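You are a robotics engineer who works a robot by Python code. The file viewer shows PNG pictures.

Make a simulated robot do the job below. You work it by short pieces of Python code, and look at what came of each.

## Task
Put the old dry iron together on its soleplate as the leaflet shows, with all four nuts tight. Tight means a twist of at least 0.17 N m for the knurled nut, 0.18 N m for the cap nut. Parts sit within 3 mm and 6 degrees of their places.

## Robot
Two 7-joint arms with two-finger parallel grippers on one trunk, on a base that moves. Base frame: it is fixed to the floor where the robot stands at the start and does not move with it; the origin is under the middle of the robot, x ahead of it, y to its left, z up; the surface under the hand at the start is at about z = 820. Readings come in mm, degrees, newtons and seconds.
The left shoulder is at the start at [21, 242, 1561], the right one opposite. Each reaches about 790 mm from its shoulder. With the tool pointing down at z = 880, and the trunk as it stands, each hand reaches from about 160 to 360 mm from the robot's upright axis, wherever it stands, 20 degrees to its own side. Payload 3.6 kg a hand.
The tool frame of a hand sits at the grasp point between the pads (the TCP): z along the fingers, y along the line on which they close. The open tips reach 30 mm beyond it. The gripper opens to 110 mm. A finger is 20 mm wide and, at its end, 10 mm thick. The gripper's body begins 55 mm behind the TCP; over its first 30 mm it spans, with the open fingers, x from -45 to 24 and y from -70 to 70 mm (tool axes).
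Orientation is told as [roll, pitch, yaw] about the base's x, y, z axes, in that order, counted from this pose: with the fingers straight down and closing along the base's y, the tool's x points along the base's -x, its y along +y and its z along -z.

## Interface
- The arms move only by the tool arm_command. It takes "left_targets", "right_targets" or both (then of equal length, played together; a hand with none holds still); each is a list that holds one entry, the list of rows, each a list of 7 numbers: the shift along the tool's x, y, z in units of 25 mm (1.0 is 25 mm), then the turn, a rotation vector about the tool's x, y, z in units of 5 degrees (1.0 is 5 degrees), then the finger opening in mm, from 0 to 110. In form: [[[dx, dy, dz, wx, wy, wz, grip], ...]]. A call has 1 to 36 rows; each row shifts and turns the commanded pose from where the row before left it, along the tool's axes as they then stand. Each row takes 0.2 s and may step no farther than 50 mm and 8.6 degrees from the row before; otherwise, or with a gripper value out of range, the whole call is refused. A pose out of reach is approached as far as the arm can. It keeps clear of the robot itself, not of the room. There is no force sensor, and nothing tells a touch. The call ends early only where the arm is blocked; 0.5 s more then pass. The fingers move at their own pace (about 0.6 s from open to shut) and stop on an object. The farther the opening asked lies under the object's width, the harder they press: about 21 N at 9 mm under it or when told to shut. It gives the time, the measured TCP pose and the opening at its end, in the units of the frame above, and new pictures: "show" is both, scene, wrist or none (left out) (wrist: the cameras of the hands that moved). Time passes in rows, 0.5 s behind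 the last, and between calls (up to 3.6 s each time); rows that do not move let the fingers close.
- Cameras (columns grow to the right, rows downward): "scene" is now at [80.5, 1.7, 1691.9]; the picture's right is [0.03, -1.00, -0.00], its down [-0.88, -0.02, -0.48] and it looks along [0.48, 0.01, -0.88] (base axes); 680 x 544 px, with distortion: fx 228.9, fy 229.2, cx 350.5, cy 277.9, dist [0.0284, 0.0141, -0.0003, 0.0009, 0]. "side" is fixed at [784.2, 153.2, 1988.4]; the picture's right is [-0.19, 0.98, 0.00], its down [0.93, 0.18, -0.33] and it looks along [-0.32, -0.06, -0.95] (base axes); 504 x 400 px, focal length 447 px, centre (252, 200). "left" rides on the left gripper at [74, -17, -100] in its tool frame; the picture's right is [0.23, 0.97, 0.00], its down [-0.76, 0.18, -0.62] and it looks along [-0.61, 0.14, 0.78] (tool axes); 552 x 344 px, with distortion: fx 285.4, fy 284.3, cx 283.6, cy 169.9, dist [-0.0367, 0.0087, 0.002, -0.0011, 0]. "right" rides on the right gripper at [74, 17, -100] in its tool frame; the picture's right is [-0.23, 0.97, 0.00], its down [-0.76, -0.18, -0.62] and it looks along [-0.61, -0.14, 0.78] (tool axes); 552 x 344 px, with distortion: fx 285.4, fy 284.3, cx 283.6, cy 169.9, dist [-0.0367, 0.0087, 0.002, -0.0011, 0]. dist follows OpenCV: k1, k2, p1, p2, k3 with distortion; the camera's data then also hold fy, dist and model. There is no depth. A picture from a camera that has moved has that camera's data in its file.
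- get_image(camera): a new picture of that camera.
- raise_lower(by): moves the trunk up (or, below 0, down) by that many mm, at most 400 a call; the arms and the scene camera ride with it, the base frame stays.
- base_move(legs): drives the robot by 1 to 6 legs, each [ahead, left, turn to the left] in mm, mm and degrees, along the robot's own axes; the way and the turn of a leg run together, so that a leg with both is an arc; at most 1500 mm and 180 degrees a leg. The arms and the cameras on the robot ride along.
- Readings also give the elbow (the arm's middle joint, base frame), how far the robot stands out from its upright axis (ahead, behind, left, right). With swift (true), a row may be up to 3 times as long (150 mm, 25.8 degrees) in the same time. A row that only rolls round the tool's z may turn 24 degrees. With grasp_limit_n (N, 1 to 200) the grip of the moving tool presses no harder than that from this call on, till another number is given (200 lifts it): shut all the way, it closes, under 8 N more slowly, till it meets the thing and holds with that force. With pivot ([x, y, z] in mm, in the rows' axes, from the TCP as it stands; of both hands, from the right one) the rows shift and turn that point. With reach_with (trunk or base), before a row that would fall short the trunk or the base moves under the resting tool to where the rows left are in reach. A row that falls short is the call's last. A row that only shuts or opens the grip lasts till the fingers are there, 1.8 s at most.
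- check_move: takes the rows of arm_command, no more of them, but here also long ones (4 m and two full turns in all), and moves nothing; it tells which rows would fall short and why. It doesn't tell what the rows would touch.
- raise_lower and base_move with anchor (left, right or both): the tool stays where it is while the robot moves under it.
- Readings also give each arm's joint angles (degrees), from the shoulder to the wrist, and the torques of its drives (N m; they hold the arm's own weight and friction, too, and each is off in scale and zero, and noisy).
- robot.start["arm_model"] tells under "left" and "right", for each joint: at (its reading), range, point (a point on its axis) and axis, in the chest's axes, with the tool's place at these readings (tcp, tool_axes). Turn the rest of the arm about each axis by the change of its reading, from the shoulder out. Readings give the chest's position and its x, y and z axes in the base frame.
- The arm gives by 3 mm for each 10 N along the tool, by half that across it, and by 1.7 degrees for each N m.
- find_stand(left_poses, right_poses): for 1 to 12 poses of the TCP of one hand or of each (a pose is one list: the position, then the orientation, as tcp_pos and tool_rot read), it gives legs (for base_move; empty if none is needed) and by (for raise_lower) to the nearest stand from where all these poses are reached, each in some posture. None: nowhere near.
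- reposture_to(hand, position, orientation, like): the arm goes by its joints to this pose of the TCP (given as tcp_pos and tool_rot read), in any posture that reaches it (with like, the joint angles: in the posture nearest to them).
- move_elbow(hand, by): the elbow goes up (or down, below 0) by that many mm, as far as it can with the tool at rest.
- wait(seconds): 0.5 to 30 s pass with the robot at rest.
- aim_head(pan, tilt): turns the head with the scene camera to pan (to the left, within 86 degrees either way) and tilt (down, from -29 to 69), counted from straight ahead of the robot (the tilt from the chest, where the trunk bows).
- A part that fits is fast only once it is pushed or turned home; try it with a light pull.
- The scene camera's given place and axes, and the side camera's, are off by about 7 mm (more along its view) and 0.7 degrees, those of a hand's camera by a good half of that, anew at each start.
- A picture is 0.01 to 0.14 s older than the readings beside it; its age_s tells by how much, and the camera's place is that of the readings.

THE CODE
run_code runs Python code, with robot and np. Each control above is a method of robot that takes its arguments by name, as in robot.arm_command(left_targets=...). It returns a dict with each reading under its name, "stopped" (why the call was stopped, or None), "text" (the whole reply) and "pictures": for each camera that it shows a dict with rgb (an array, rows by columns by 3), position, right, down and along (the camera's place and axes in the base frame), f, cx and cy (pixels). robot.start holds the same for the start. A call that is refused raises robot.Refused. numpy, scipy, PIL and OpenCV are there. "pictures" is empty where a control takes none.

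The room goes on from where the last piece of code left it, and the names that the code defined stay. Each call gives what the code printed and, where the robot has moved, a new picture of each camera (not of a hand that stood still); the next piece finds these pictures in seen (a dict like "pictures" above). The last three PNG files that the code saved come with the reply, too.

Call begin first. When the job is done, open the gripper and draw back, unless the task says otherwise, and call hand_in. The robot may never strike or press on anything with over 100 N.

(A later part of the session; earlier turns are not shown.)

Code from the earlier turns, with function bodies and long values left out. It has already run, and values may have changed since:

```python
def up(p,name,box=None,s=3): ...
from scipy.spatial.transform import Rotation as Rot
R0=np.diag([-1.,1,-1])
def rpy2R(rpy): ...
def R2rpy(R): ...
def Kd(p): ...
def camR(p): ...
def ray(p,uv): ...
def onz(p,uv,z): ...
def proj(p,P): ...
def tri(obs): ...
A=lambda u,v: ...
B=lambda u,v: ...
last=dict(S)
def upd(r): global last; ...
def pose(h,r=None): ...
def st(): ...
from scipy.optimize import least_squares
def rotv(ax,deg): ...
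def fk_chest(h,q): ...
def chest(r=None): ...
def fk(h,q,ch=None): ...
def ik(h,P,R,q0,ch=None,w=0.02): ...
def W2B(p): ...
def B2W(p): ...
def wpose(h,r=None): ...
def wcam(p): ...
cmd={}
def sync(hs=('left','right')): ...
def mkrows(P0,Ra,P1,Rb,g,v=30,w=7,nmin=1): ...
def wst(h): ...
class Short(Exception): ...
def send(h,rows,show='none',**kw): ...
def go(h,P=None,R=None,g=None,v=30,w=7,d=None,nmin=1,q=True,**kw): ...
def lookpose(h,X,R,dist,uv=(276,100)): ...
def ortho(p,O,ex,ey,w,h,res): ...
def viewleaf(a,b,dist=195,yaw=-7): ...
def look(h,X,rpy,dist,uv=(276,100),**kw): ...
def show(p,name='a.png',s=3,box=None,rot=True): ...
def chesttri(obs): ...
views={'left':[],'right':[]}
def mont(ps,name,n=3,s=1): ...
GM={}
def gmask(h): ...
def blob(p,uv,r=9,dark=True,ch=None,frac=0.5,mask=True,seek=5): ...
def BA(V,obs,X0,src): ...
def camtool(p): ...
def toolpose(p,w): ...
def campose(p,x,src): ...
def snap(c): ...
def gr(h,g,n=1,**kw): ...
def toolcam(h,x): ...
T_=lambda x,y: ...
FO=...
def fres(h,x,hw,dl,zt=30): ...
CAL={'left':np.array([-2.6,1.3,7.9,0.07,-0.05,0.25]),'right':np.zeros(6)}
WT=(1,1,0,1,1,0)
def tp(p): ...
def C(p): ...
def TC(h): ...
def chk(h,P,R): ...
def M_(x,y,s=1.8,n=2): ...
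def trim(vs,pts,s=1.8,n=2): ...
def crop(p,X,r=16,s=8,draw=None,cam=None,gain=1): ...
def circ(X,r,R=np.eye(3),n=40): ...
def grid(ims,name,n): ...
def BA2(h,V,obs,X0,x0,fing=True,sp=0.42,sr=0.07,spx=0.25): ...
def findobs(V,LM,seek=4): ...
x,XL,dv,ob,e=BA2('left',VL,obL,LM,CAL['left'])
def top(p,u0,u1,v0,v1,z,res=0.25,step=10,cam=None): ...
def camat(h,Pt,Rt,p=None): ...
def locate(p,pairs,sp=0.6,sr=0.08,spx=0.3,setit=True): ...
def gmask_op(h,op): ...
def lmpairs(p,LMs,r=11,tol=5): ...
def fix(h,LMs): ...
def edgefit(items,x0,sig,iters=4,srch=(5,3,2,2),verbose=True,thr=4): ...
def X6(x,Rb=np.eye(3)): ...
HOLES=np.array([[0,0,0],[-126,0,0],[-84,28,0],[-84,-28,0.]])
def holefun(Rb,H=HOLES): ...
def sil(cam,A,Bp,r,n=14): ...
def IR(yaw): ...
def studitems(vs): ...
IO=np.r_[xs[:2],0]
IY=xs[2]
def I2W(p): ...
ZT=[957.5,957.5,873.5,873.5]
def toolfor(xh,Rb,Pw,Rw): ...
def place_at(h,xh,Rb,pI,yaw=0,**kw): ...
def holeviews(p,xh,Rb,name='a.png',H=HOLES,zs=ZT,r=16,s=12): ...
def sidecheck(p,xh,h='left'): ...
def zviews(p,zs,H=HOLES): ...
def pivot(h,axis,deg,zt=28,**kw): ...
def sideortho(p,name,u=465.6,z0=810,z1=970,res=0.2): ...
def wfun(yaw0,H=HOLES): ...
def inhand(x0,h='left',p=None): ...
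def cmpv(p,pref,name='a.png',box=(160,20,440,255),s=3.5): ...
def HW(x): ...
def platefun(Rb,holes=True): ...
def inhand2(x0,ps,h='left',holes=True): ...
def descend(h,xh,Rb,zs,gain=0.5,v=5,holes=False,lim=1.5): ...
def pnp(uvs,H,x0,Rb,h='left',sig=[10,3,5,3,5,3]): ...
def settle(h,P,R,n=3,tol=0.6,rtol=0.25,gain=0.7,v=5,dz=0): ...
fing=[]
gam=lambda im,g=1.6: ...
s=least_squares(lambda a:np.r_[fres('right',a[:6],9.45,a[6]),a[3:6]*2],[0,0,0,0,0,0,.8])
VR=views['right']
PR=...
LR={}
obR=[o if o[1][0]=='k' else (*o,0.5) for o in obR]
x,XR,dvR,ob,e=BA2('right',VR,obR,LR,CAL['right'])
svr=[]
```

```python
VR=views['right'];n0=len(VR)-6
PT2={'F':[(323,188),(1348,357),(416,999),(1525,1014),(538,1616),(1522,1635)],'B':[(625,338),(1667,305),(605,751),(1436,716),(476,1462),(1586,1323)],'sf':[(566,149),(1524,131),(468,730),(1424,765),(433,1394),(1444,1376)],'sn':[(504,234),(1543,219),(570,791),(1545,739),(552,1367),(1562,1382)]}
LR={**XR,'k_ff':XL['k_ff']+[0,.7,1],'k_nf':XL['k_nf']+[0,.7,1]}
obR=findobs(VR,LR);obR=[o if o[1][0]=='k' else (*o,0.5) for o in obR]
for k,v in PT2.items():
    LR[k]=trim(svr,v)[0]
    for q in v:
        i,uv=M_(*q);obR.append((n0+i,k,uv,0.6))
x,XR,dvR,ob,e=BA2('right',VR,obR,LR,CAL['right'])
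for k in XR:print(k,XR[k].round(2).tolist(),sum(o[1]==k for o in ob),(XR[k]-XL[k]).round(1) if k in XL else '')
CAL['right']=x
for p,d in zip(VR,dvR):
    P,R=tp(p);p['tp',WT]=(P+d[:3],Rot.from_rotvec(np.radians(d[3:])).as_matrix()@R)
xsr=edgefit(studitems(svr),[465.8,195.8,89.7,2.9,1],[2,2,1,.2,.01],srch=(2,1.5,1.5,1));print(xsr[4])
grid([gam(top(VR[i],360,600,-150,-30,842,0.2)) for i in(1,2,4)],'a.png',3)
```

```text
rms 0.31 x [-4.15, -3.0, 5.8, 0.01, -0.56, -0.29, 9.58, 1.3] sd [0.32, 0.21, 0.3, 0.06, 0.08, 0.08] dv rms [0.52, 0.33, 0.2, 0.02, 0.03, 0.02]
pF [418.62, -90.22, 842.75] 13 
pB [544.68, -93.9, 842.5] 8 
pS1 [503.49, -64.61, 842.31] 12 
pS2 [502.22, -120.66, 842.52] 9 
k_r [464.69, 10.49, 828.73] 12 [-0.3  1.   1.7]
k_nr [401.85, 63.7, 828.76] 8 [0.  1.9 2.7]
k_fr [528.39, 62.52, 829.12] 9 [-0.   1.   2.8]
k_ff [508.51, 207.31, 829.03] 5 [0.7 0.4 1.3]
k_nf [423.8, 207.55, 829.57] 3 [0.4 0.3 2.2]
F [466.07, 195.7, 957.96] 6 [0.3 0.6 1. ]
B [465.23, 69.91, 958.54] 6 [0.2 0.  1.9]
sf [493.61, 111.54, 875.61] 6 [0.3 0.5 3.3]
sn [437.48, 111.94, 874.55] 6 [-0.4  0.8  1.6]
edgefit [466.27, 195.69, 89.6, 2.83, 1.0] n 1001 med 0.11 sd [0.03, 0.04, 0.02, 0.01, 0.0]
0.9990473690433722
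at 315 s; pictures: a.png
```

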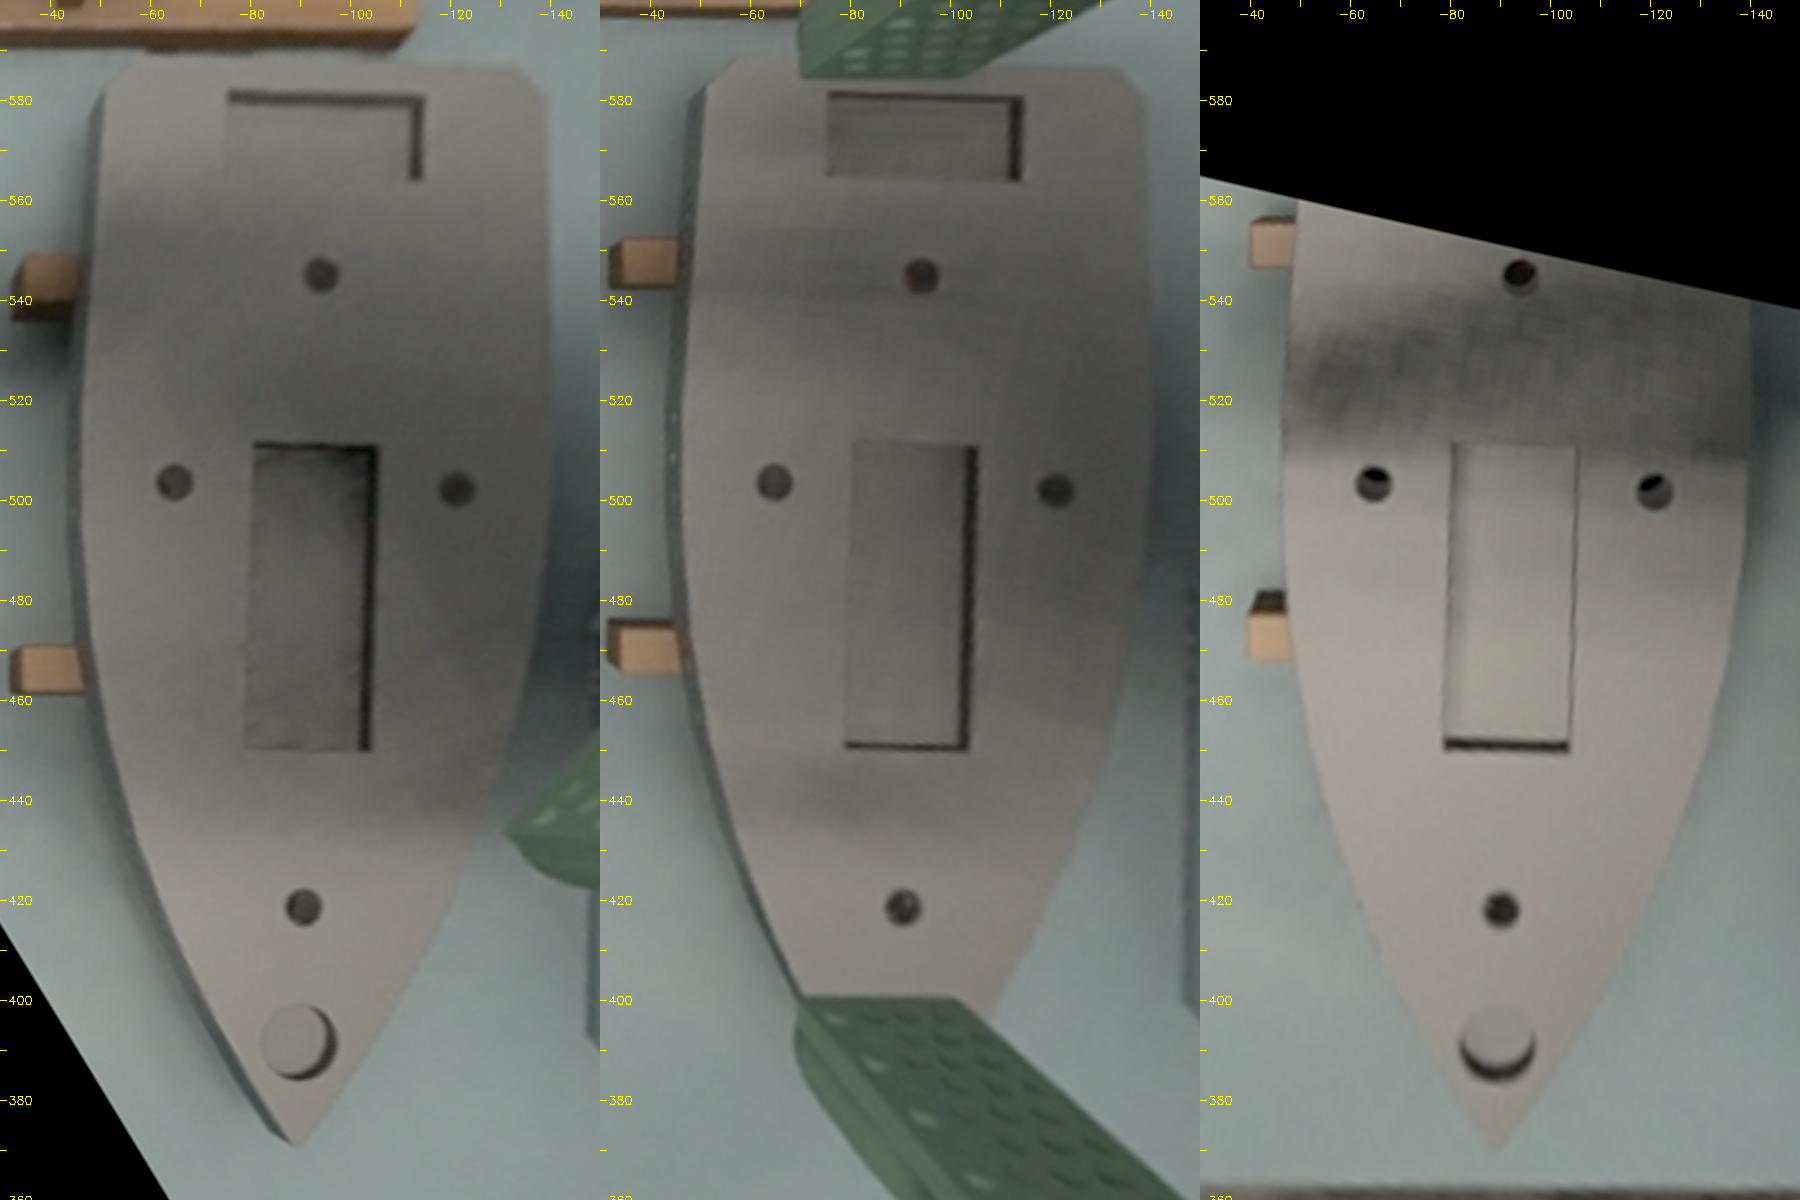

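```python
IRON={'left':(465.75,195.26,89.77),'right':(466.27,195.69,89.6)}
def useiron(h):
    global IO,IY,ZT
    IO=np.r_[IRON[h][:2],0];IY=IRON[h][2];ZT=[957.5,957.5,873.5,873.5] if h=='left' else [958.2,958.2,874.5,874.5]
useiron('right')
go('right',[520,-50,1010],[0,0,-200])
pc1=look('right',[480,-160,840],[0,0,-180],250)
pc2=look('right',[480,-160,840],[0,0,-120],250)
grid([gam(top(p,360,600,-280,-40,822,0.25)) for p in(pc1,pc2)],'a.png',2)
```

```text
right [ 518.5  -48.  1012. ] [  0.3  -0.3 160.2] op 109.9 err [-1.5  2.   2. ] [-0.2  0.4  0.2] elb [ 380.9 -292.1 1258.1] q [  81   52  -95  117 -133   96   57]
right [ 506.6 -171.   968.5] [  -0.1   -0.2 -179.9] op 109.9 err [0.7 2.  1.3] [0.1 0.2 0.1] elb [ 299.6 -345.  1263.4] q [  77   69  -99  113 -129   83   22]
right [ 504.  -142.3  967.4] [  -0.3    0.  -119.8] op 109.9 err [-0.2  1.8  0.2] [0.1 0.3 0.2] elb [ 321.8 -341.2 1276. ] q [  84   66 -107  115 -128   81  -30]
at 321 s; pictures: scene, right, side, a.png
```

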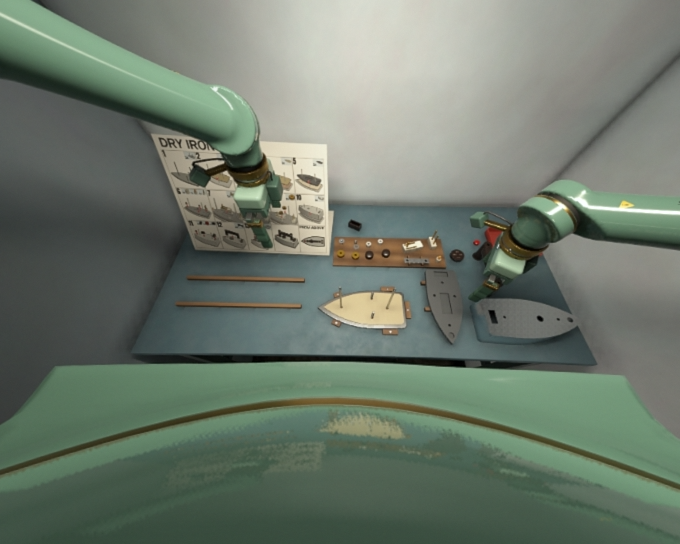

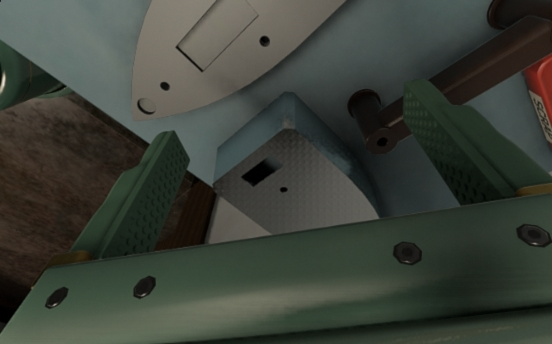

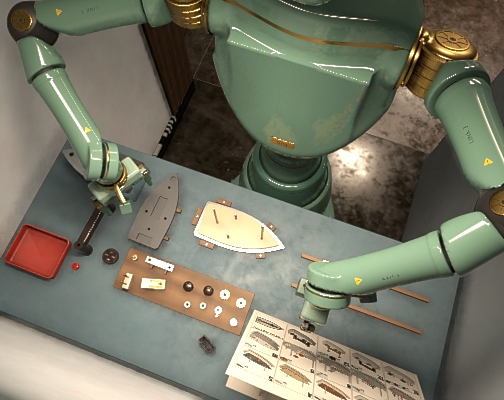

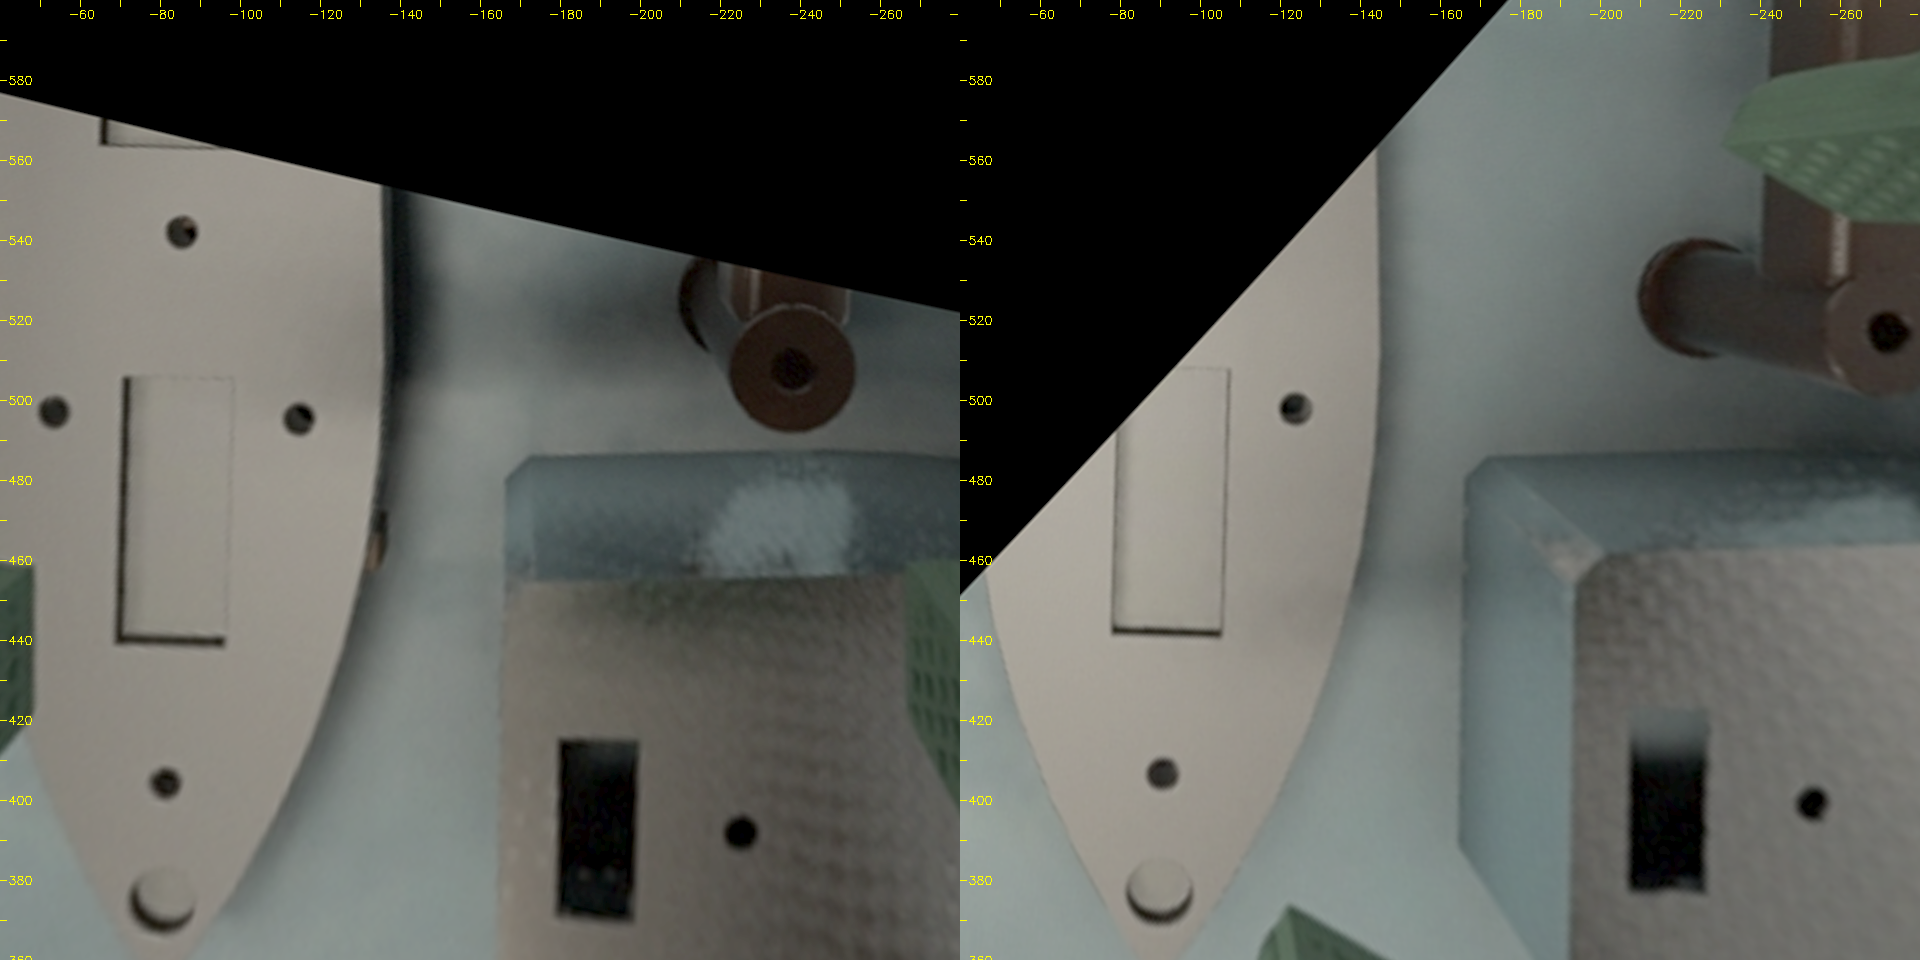

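```python
its=[(p['rgb'],C(p),gmask_op('right',110),platefun(IR(180))) for p in(VR[1],VR[2],VR[4],VR[5],VR[7],VR[11])]
xe=edgefit(its,[418.6,-90.2,842.5,0,0,-1.67,3.6,0],[3,3,1,.5,.5,1,.1,.3],srch=(2,1.5,1.5,1))
Pe,Re=X6(xe,IR(180));LE={'e%d'%i:Pe+Re@h for i,h in enumerate(HOLES)}
LE.update({k:XR[k] for k in XR if k[0]=='k'})
Pg=Pe+Re@[-73,0,0];yw=-180+xe[5];print(Pg,yw)
go('right',[Pg[0],Pg[1],940],[0,0,yw],g=101);p=fix('right',LE)
go('right',[Pg[0],Pg[1],880],[0,0,yw],v=15);p=fix('right',LE);show(p,'b.png',2)
go('right',[Pg[0],Pg[1],857],[0,0,yw],v=6);p0=fix('right',LE)
gr('right',0,grasp_limit_n=200);tq0=last['right_joint torques']
p1=snap('right');xh=inhand2([-73,0,14.5,0,0,0,3.6],[p1],'right')
go('right',d=[0,0,12],v=3);p2=snap('right');xh2=inhand2(xh,[p2],'right');print(tq0,last['right_joint torques'])
mont([gam(q['rgb']) for q in(p0,p1,p2)],'a.png',2,1.7)
```

```text
edgefit [418.68, -90.2, 842.78, -0.42, 0.17, -1.67, 3.63, -0.04] n 1490 med 0.15 sd [0.03, 0.03, 0.05, 0.07, 0.04, 0.02, 0.02, 0.02]
[491.6 -92.3 842.6] -181.67137127968425
right [491.4 -90.4 943.2] [  0.1  -0.5 178. ] op 100.9 err [-0.3  1.9  3.2] [-0.1  0.5 -0.3] elb [ 342.6 -318.7 1233. ] q [  72   59  -99  117 -138   85   40]
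locate n 4 shift [-0.7, -0.24, 0.24, -0.05, 0.01, -0.11] res 2.04 -> [490.73, -90.51, 943.69] [0.09, -0.44, 177.96]
right [492.8 -91.3 878. ] [  0.1   0.1 178.6] op 100.9 err [ 1.2  1.  -2. ] [-0.1 -0.1  0.3] elb [ 351.1 -301.9 1205.5] q [  65   55 -101  108 -140   76   42]
locate n 3 shift [-1.15, -0.27, 1.57, -0.2, 0.02, -0.32] res 1.67 -> [491.36, -91.95, 879.84] [0.23, 0.03, 178.37]
right [493.1 -91.7 855.3] [ -0.5   0.1 178.8] op 100.9 err [ 1.5  0.7 -1.7] [ 0.5 -0.1  0.5] elb [ 347.1 -295.7 1194. ] q [  62   53 -101  104 -140   72   42]
locate n 1 shift [-0.3, -0.02, 0.04, -0.0, 0.0, -0.0] res 0.02 -> [492.31, -92.67, 855.3] [-0.49, -0.01, 178.76]
opening 93.1
edgefit [-73.27, -0.58, 12.73, -0.15, -0.1, 0.45, 3.83, 0.2] n 136 med 0.16 sd [0.06, 0.13, 0.19, 0.14, 0.11, 0.06, 0.03, 0.08]
right [493.1 -93.  867.9] [ -0.3   0.3 178.7] op 93.1 err [ 0.8 -0.3  0.6] [-0.2 -0.3 -0.1] elb [ 349.1 -300.6 1201. ] q [  64   54 -101  107 -140   74   42]
edgefit [-72.8, -0.62, 27.7, 0.05, 9.51, 0.47, 3.8, 0.21] n 168 med 0.13 sd [0.07, 0.09, 0.11, 0.11, 0.07, 0.05, 0.03, 0.07]
[11.63, 2.08, 5.0, 2.15, -0.32, -0.1, 0.0] [13.65, 2.11, 7.64, 4.4, -0.13, -0.14, -0.14]
at 328 s; pictures: scene, right, side, b.png, a.png
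```

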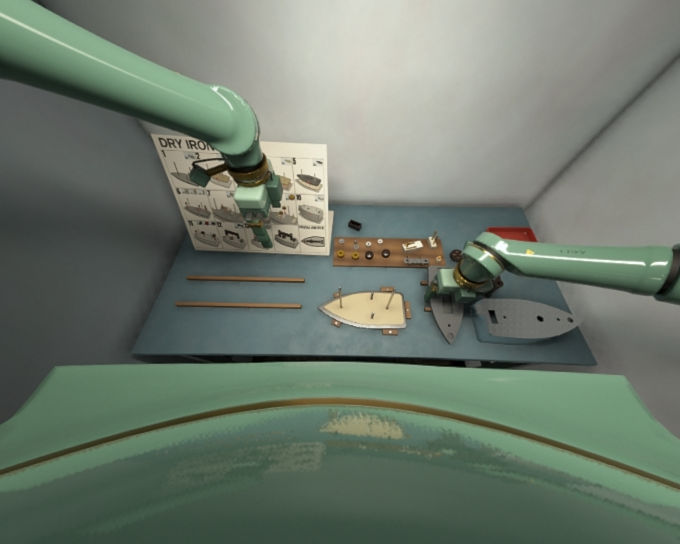

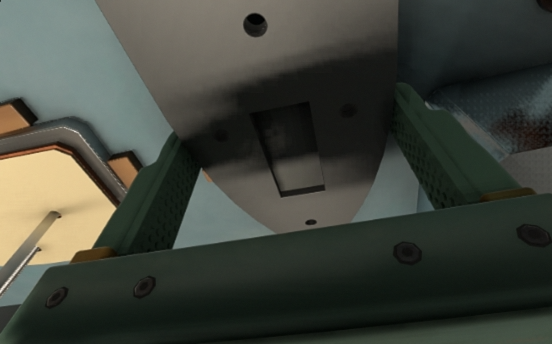

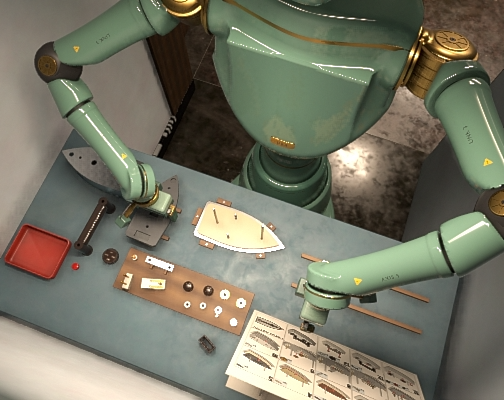

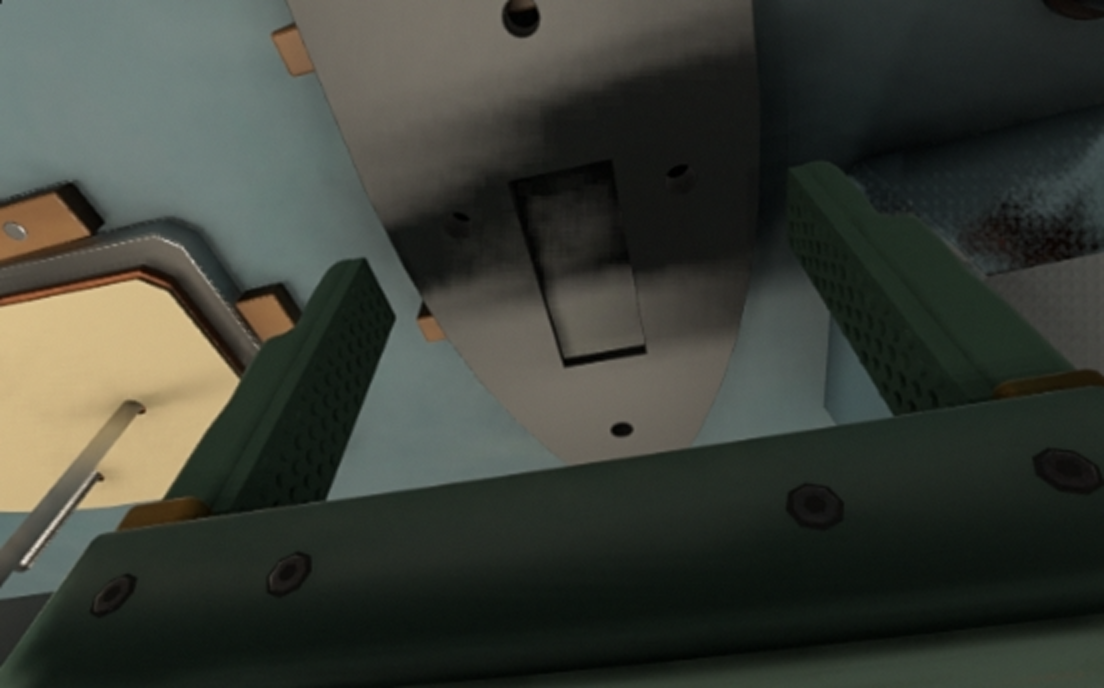

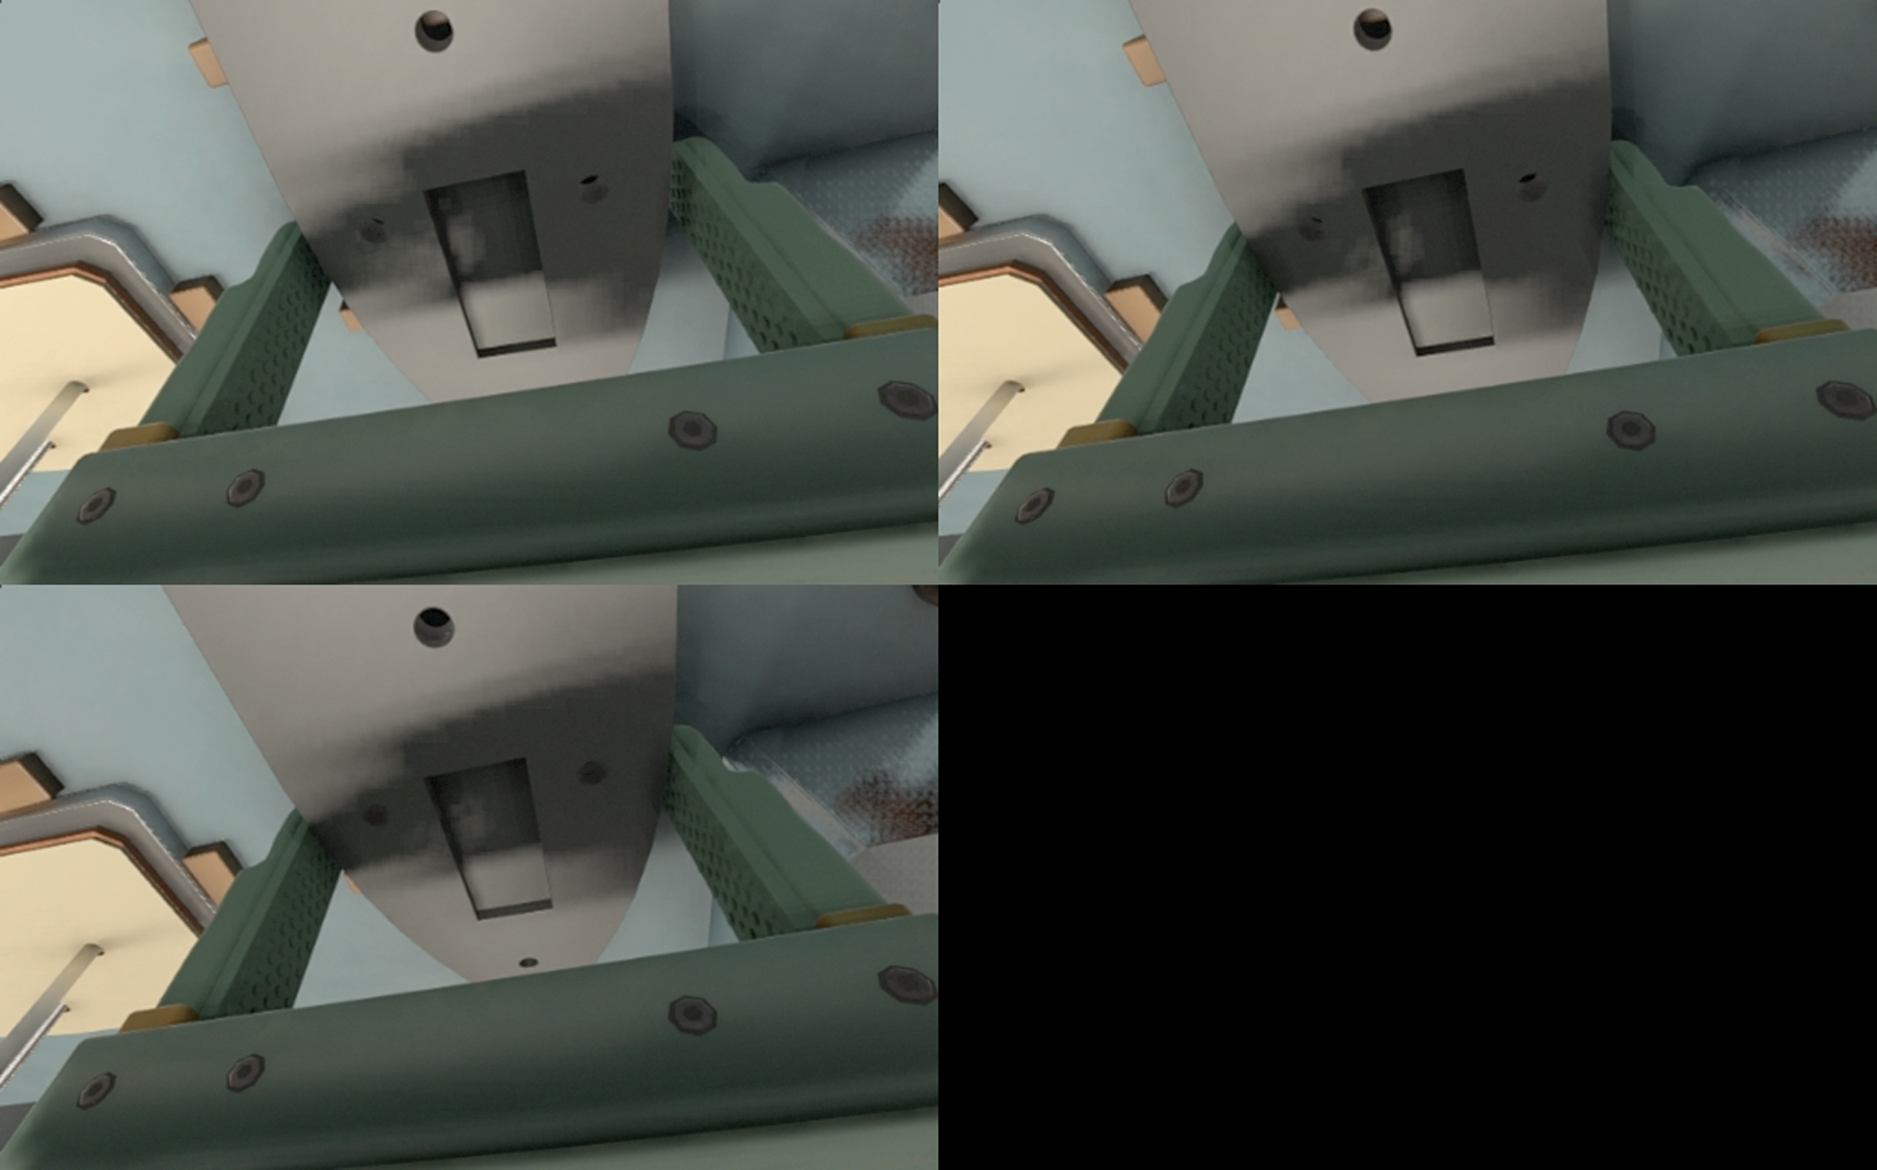

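```python
go('right',d=[0,0,-11.5],v=2);gr('right',100)
def tryx(xg,z=856):
    global xh,p1,p2
    go('right',d=[0,0,4],q=False);p=snap('right');Pt,Rt=tp(p)
    x0=np.r_[Rt.T@(Pe-Pt),0,0,0,3.7,0];x1=edgefit([(p['rgb'],TC('right'),gmask_op('right',p['op']),platefun(R0))],x0,[3,3,1.5,1.5,1.5,1.5,.05,.3],srch=(5,3,2,1.5))
    Ph,Rh=X6(x1,R0);Pw=Pt+Rt@Ph;Rw=Rt@Rh;ywn=np.degrees(np.arctan2(Rw[1,0],Rw[0,0]));print('plate',Pw,ywn)
    cmd['right']=(Pt,Rt);Pg=Pw+Rw@[xg,0,0]
    go('right',[Pg[0],Pg[1],z],[0,0,ywn],v=3)
    gr('right',0);p1=snap('right');xh=inhand2([xg,0,z-842.7,0,0,0,3.7],[p1],'right')
    go('right',d=[0,0,6],v=2);p2=snap('right');return inhand2(xh,[p2],'right')
xh2=tryx(-67)
```

```text
right [493.4 -92.4 856.3] [ -0.2   0.  178.7] op 93.1 err [1.1 0.2 0.5] [-0.3 -0.  -0.1] elb [ 348.8 -297.7 1194.5] q [  62   53 -101  105 -140   73   42]
opening 100.1
edgefit [-72.05, -0.21, 17.2, -0.04, -0.32, 0.43, 3.79, 0.29] n 140 med 0.14 sd [0.08, 0.11, 0.2, 0.14, 0.11, 0.05, 0.03, 0.08]
plate [419.6 -90.7 841.9] 178.3437106227504
right [486.8 -92.1 858. ] [ -0.2   0.1 178.2] op 100.1 err [0.2 0.6 2. ] [ 0.2 -0.1 -0.1] elb [ 345.1 -297.1 1195.6] q [  62   54 -101  106 -141   73   43]
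opening 92.6
edgefit [-67.69, 0.26, 14.21, -0.0, -0.21, -0.12, 3.78, 0.2] n 134 med 0.17 sd [0.07, 0.1, 0.19, 0.16, 0.1, 0.05, 0.03, 0.08]
right [488.7 -92.9 860.9] [ -0.2  -0.2 178.2] op 92.6 err [ 2.2 -0.2 -1.1] [ 0.2  0.2 -0.1] elb [ 342.8 -298.1 1195. ] q [  62   54 -100  106 -141   74   42]
edgefit [-67.73, 0.25, 14.46, 0.07, -0.07, -0.11, 3.78, 0.23] n 135 med 0.16 sd [0.07, 0.1, 0.19, 0.15, 0.1, 0.05, 0.03, 0.08]
at 333 s; pictures: scene, right, side
```

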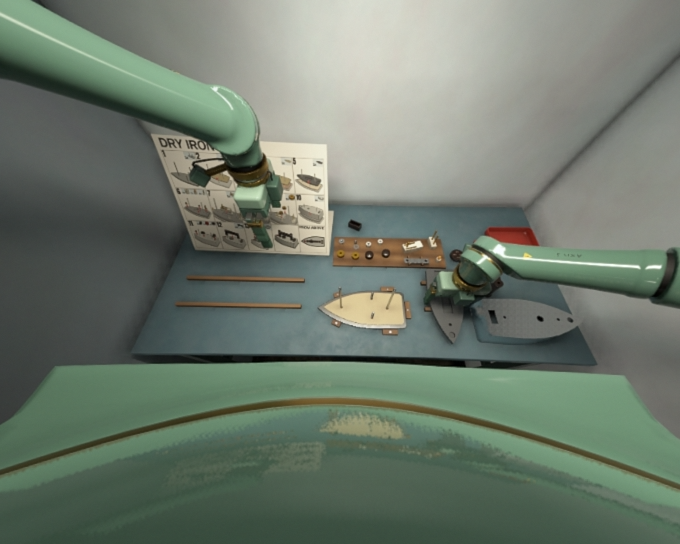

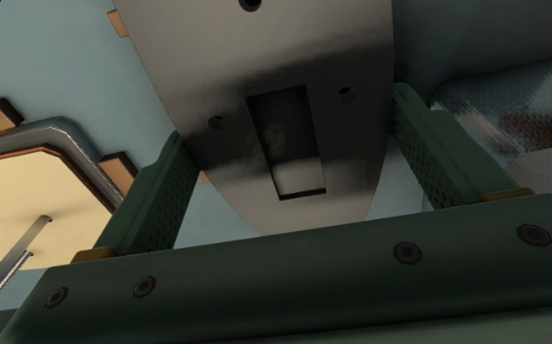

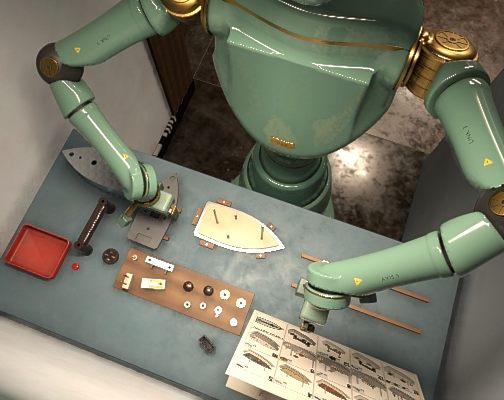

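```python
xh=xh2
go('right',d=[0,0,5],v=3);p=snap('right');xh2=inhand2(xh,[p],'right')
for i in range(2):
    go('right',d=[0,0,10],v=10,q=False);go('right',d=[0,0,-10],v=10,q=False)
p=snap('right');xh2=inhand2(xh2,[p],'right')
upd(robot.wait(seconds=3));p=snap('right');xh2=inhand2(xh2,[p],'right');print(last['right_joint torques']);pref=p
```

```text
right [487.  -92.2 867.9] [ -0.2   0.  178.2] op 92.6 err [0.4 0.4 0.9] [ 0.2 -0.  -0.1] elb [ 344.2 -302.1 1199.4] q [  63   55 -100  108 -141   75   43]
edgefit [-67.75, 0.2, 14.51, 0.02, -0.09, -0.11, 3.79, 0.25] n 133 med 0.13 sd [0.07, 0.1, 0.18, 0.14, 0.1, 0.05, 0.03, 0.08]
edgefit [-67.73, 0.25, 14.49, 0.06, -0.08, -0.12, 3.79, 0.23] n 128 med 0.14 sd [0.07, 0.1, 0.19, 0.16, 0.1, 0.05, 0.03, 0.08]
edgefit [-67.73, 0.25, 14.5, 0.06, -0.07, -0.13, 3.8, 0.22] n 127 med 0.16 sd [0.07, 0.1, 0.19, 0.16, 0.1, 0.05, 0.03, 0.09]
[14.05, 2.45, 8.3, 4.26, -0.14, -0.23, -0.07]
at 340 s; pictures: scene, right, side
```

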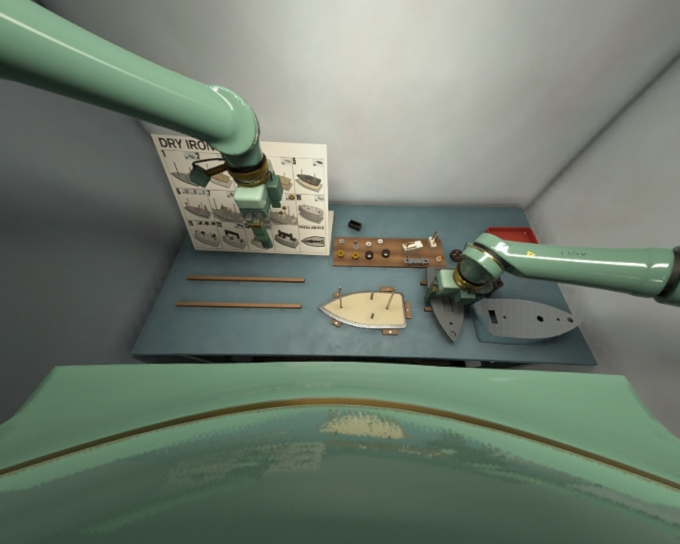

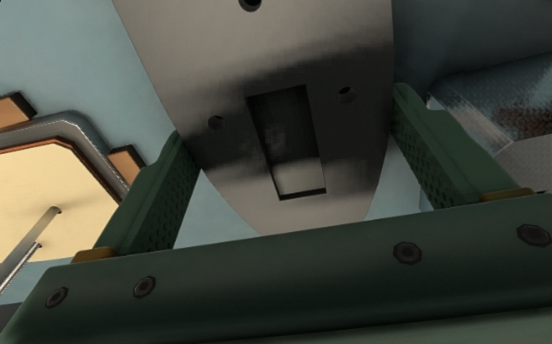

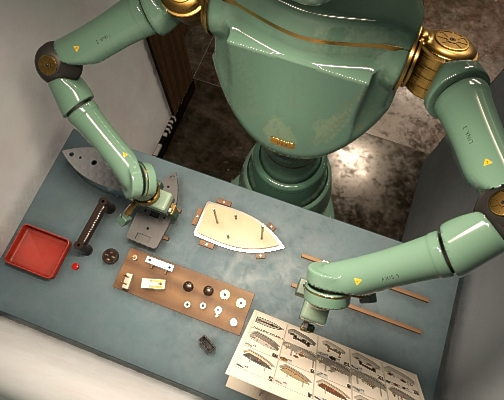

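```python
xh=xh2
go('right',d=[0,0,137],v=10);p=snap('right');xh2=inhand2(xh,[p],'right');assert np.abs(xh2-xh)[:5].max()<1.2
P,R=toolfor(xh,R0,I2W([0,0,990]),IR(IY));print(P,R2rpy(R),chk('right',P,R)['text'])
go('right',P,R,v=12,w=4.5);p=snap('right');xh2=inhand2(xh,[p],'right');assert np.abs(xh2-xh)[:5].max()<1.2
cmd['right']=tp(p)
p=settle('right',*toolfor(xh,R0,I2W([0,0,976]),IR(IY)))
holeviews(p,xh,R0)
go('left',[520,360,1060],[0,-20,-90])
pl=look('left',[466,195,950],[0,-35,-90],260);show(pl,'b.png',3)
```

```text
right [ 488.7  -92.2 1006.1] [ -0.2   0.  178.2] op 92.6 err [2.1 0.5 2.1] [ 0.2 -0.  -0.1] elb [ 330.4 -330.6 1264.4] q [  80   63  -97  124 -134   93   37]
edgefit [-67.7, 0.23, 14.77, -0.06, 0.04, -0.11, 3.82, 0.19] n 127 med 0.12 sd [0.07, 0.09, 0.18, 0.14, 0.1, 0.05, 0.03, 0.08]
[ 465.9  128.  1004.6] [ 0.1  0.1 89.5] every row is in reach
right [ 469.9  128.6 1004.3] [ 0.1 -0.4 89.9] op 92.6 err [ 4.   0.7 -0.3] [0.5 0.  0.4] elb [ 439.  -157.5 1182. ] q [  68   23  -85  116 -152  116  142]
edgefit [-67.35, 0.46, 14.48, 0.07, 0.21, -0.16, 3.83, 0.06] n 135 med 0.18 sd [0.07, 0.09, 0.19, 0.15, 0.12, 0.05, 0.03, 0.08]
 settle [-2.38, -0.69, 1.01] [-0.25, 0.07, -0.59]
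 settle [-0.36, -0.0, 0.07] [-0.03, -0.36, -0.06]
 settle [-0.38, 0.02, -0.06] [0.06, 0.21, -0.03]
hole-stud [-0.39, 0.03, 18.0]
hole-stud [-0.47, 0.03, 17.88]
hole-stud [-0.44, 0.05, 102.02]
hole-stud [-0.44, 0.02, 101.82]
left [ 520.5  361.  1058.5] [  0.2 -20.1 -89.8] op 110.0 err [ 0.5  1.  -1.5] [-0.1 -0.2  0.3] elb [ 379.2  655.2 1345.2] q [ 108   53 -122  119  115  -59  -15]
left [ 466.7  303.4 1041.5] [ -0.3 -34.9 -89.7] op 110.0 err [ 1.7  2.9 -0.6] [0.1 0.2 0.1] elb [ 372.1  659.3 1311.5] q [  98   56 -118  129  101  -42  -13]
at 353 s; pictures: scene, right, left, side, a.png, b.png
```

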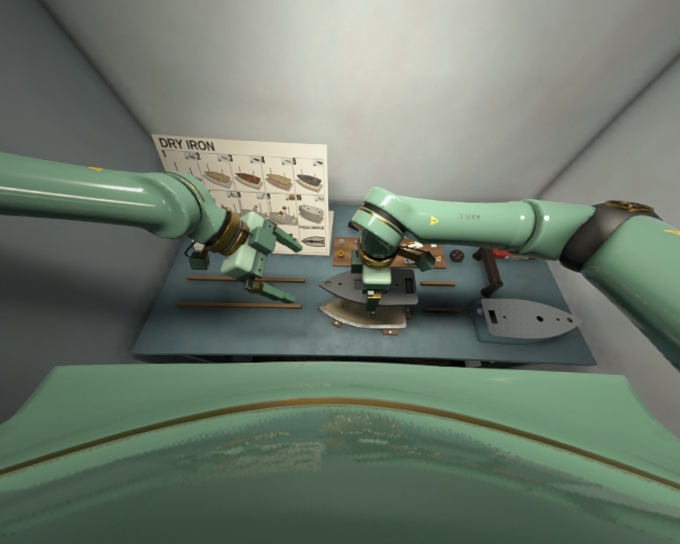

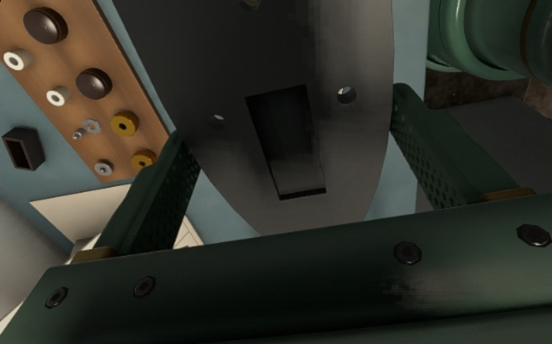

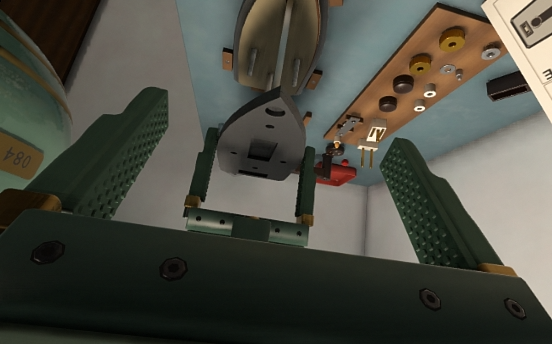

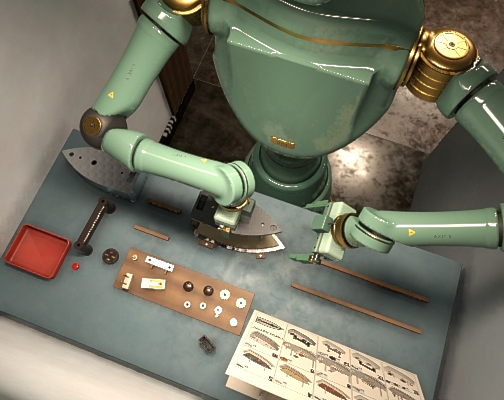

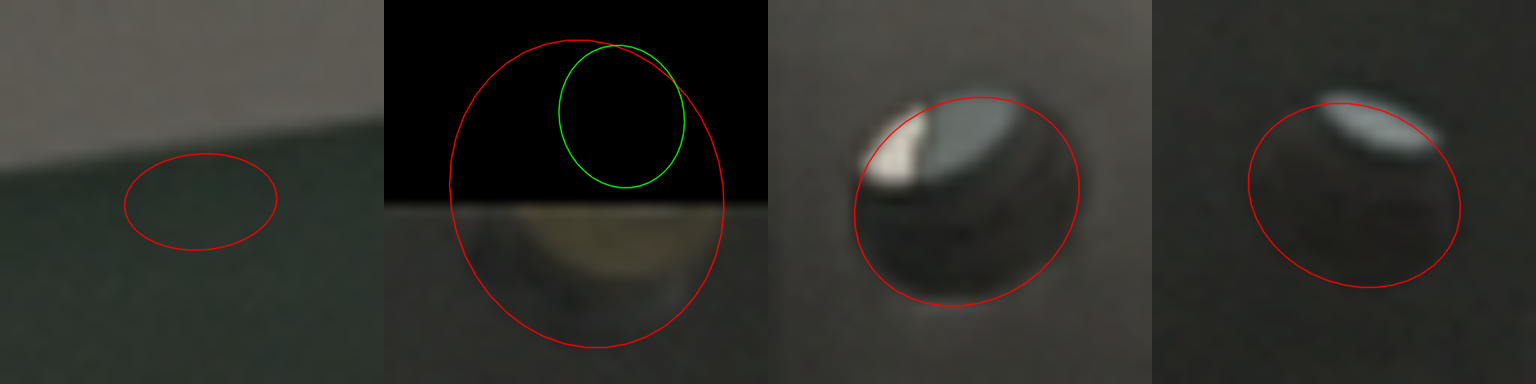

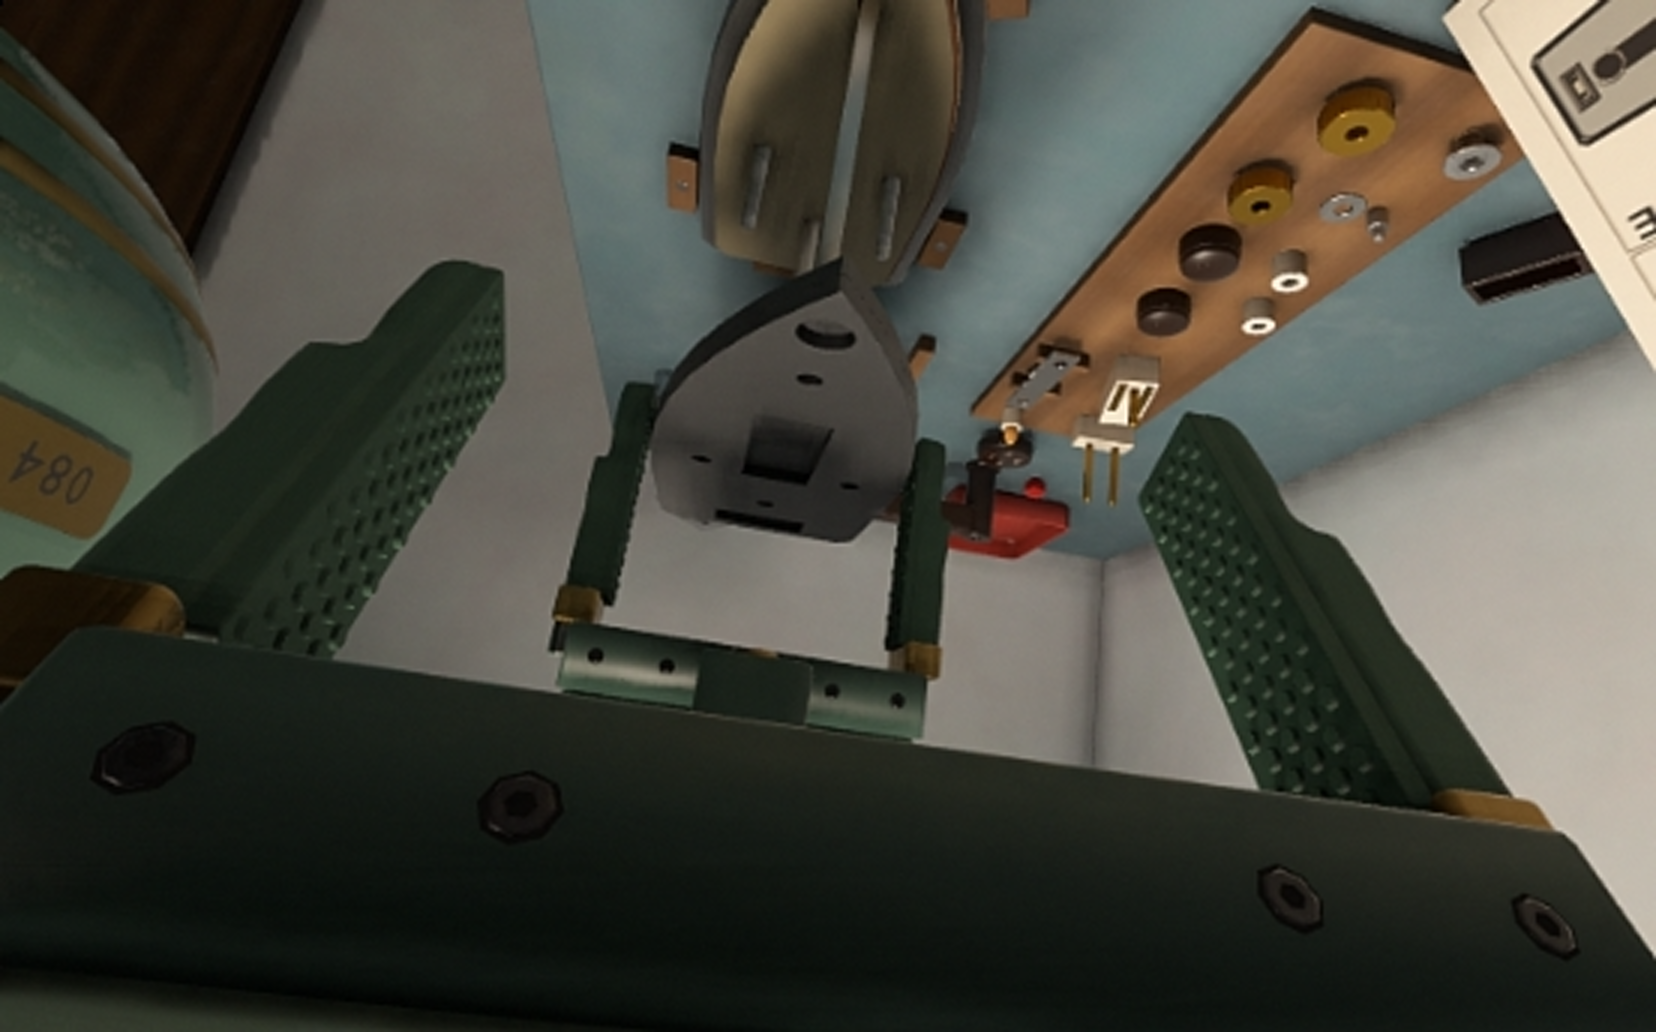

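```python
xh=inhand2(xh,[p],'right')
def leftcheck(z,name='a.png'):
    pl=snap('left');c=C(pl)
    xl=edgefit([(pl['rgb'],c,gmask_op('left',110),holefun(IR(IY)))],[466,195.5,z,0,0,0,3.75],[2,1,1,.3,.3,.5,.1],srch=(3,2,1.5,1))
    def fun(x):
        out=[]
        for h,(z0,z1) in zip(HOLES[[0,2,3]],[(840,min(925,z-50)),(840,869),(840,869)]):
            Q=np.r_[x[:2],0]+IR(x[2])@h;out+=sil(c,Q+[0,0,z0],Q+[0,0,z1],2.83,25)
        return out
    xq=edgefit([(pl['rgb'],c,gmask_op('left',110),fun)],[466,195.5,89.7],[2,.5,.5],srch=(3,2,1.5,1))
    P,R=X6(xl,IR(IY))
    for h in HOLES:print((P+R@h-np.r_[xq[:2],0]-IR(xq[2])@h).round(2).tolist())
    up(crop(pl,[466,170,z-30],70,7,[circ(P+R@h,3.75,R) for h in HOLES]+[a for a,_ in fun(xq)]+[circ(np.r_[xq[:2],z],3)],gain=1.6),name,None,1)
leftcheck(975)
```

```text
edgefit [-67.52, 0.42, 14.47, -0.08, 0.02, -0.16, 3.84, 0.1] n 130 med 0.16 sd [0.1, 0.09, 0.23, 0.16, 0.09, 0.05, 0.03, 0.1]
edgefit [466.54, 195.45, 973.78, -0.18, 0.28, 0.03, 3.55] n 128 med 0.08 sd [0.15, 0.83, 0.4, 0.1, 0.18, 0.11, 0.08]
edgefit [466.17, 195.16, 90.2] n 150 med 0.24 sd [0.08, 0.63, 0.08]
[0.37, 0.29, 973.78]
[-0.88, 0.3, 974.19]
[-0.46, 0.57, 974.19]
[-0.46, 0.02, 973.92]
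at 353 s; pictures: a.png
```

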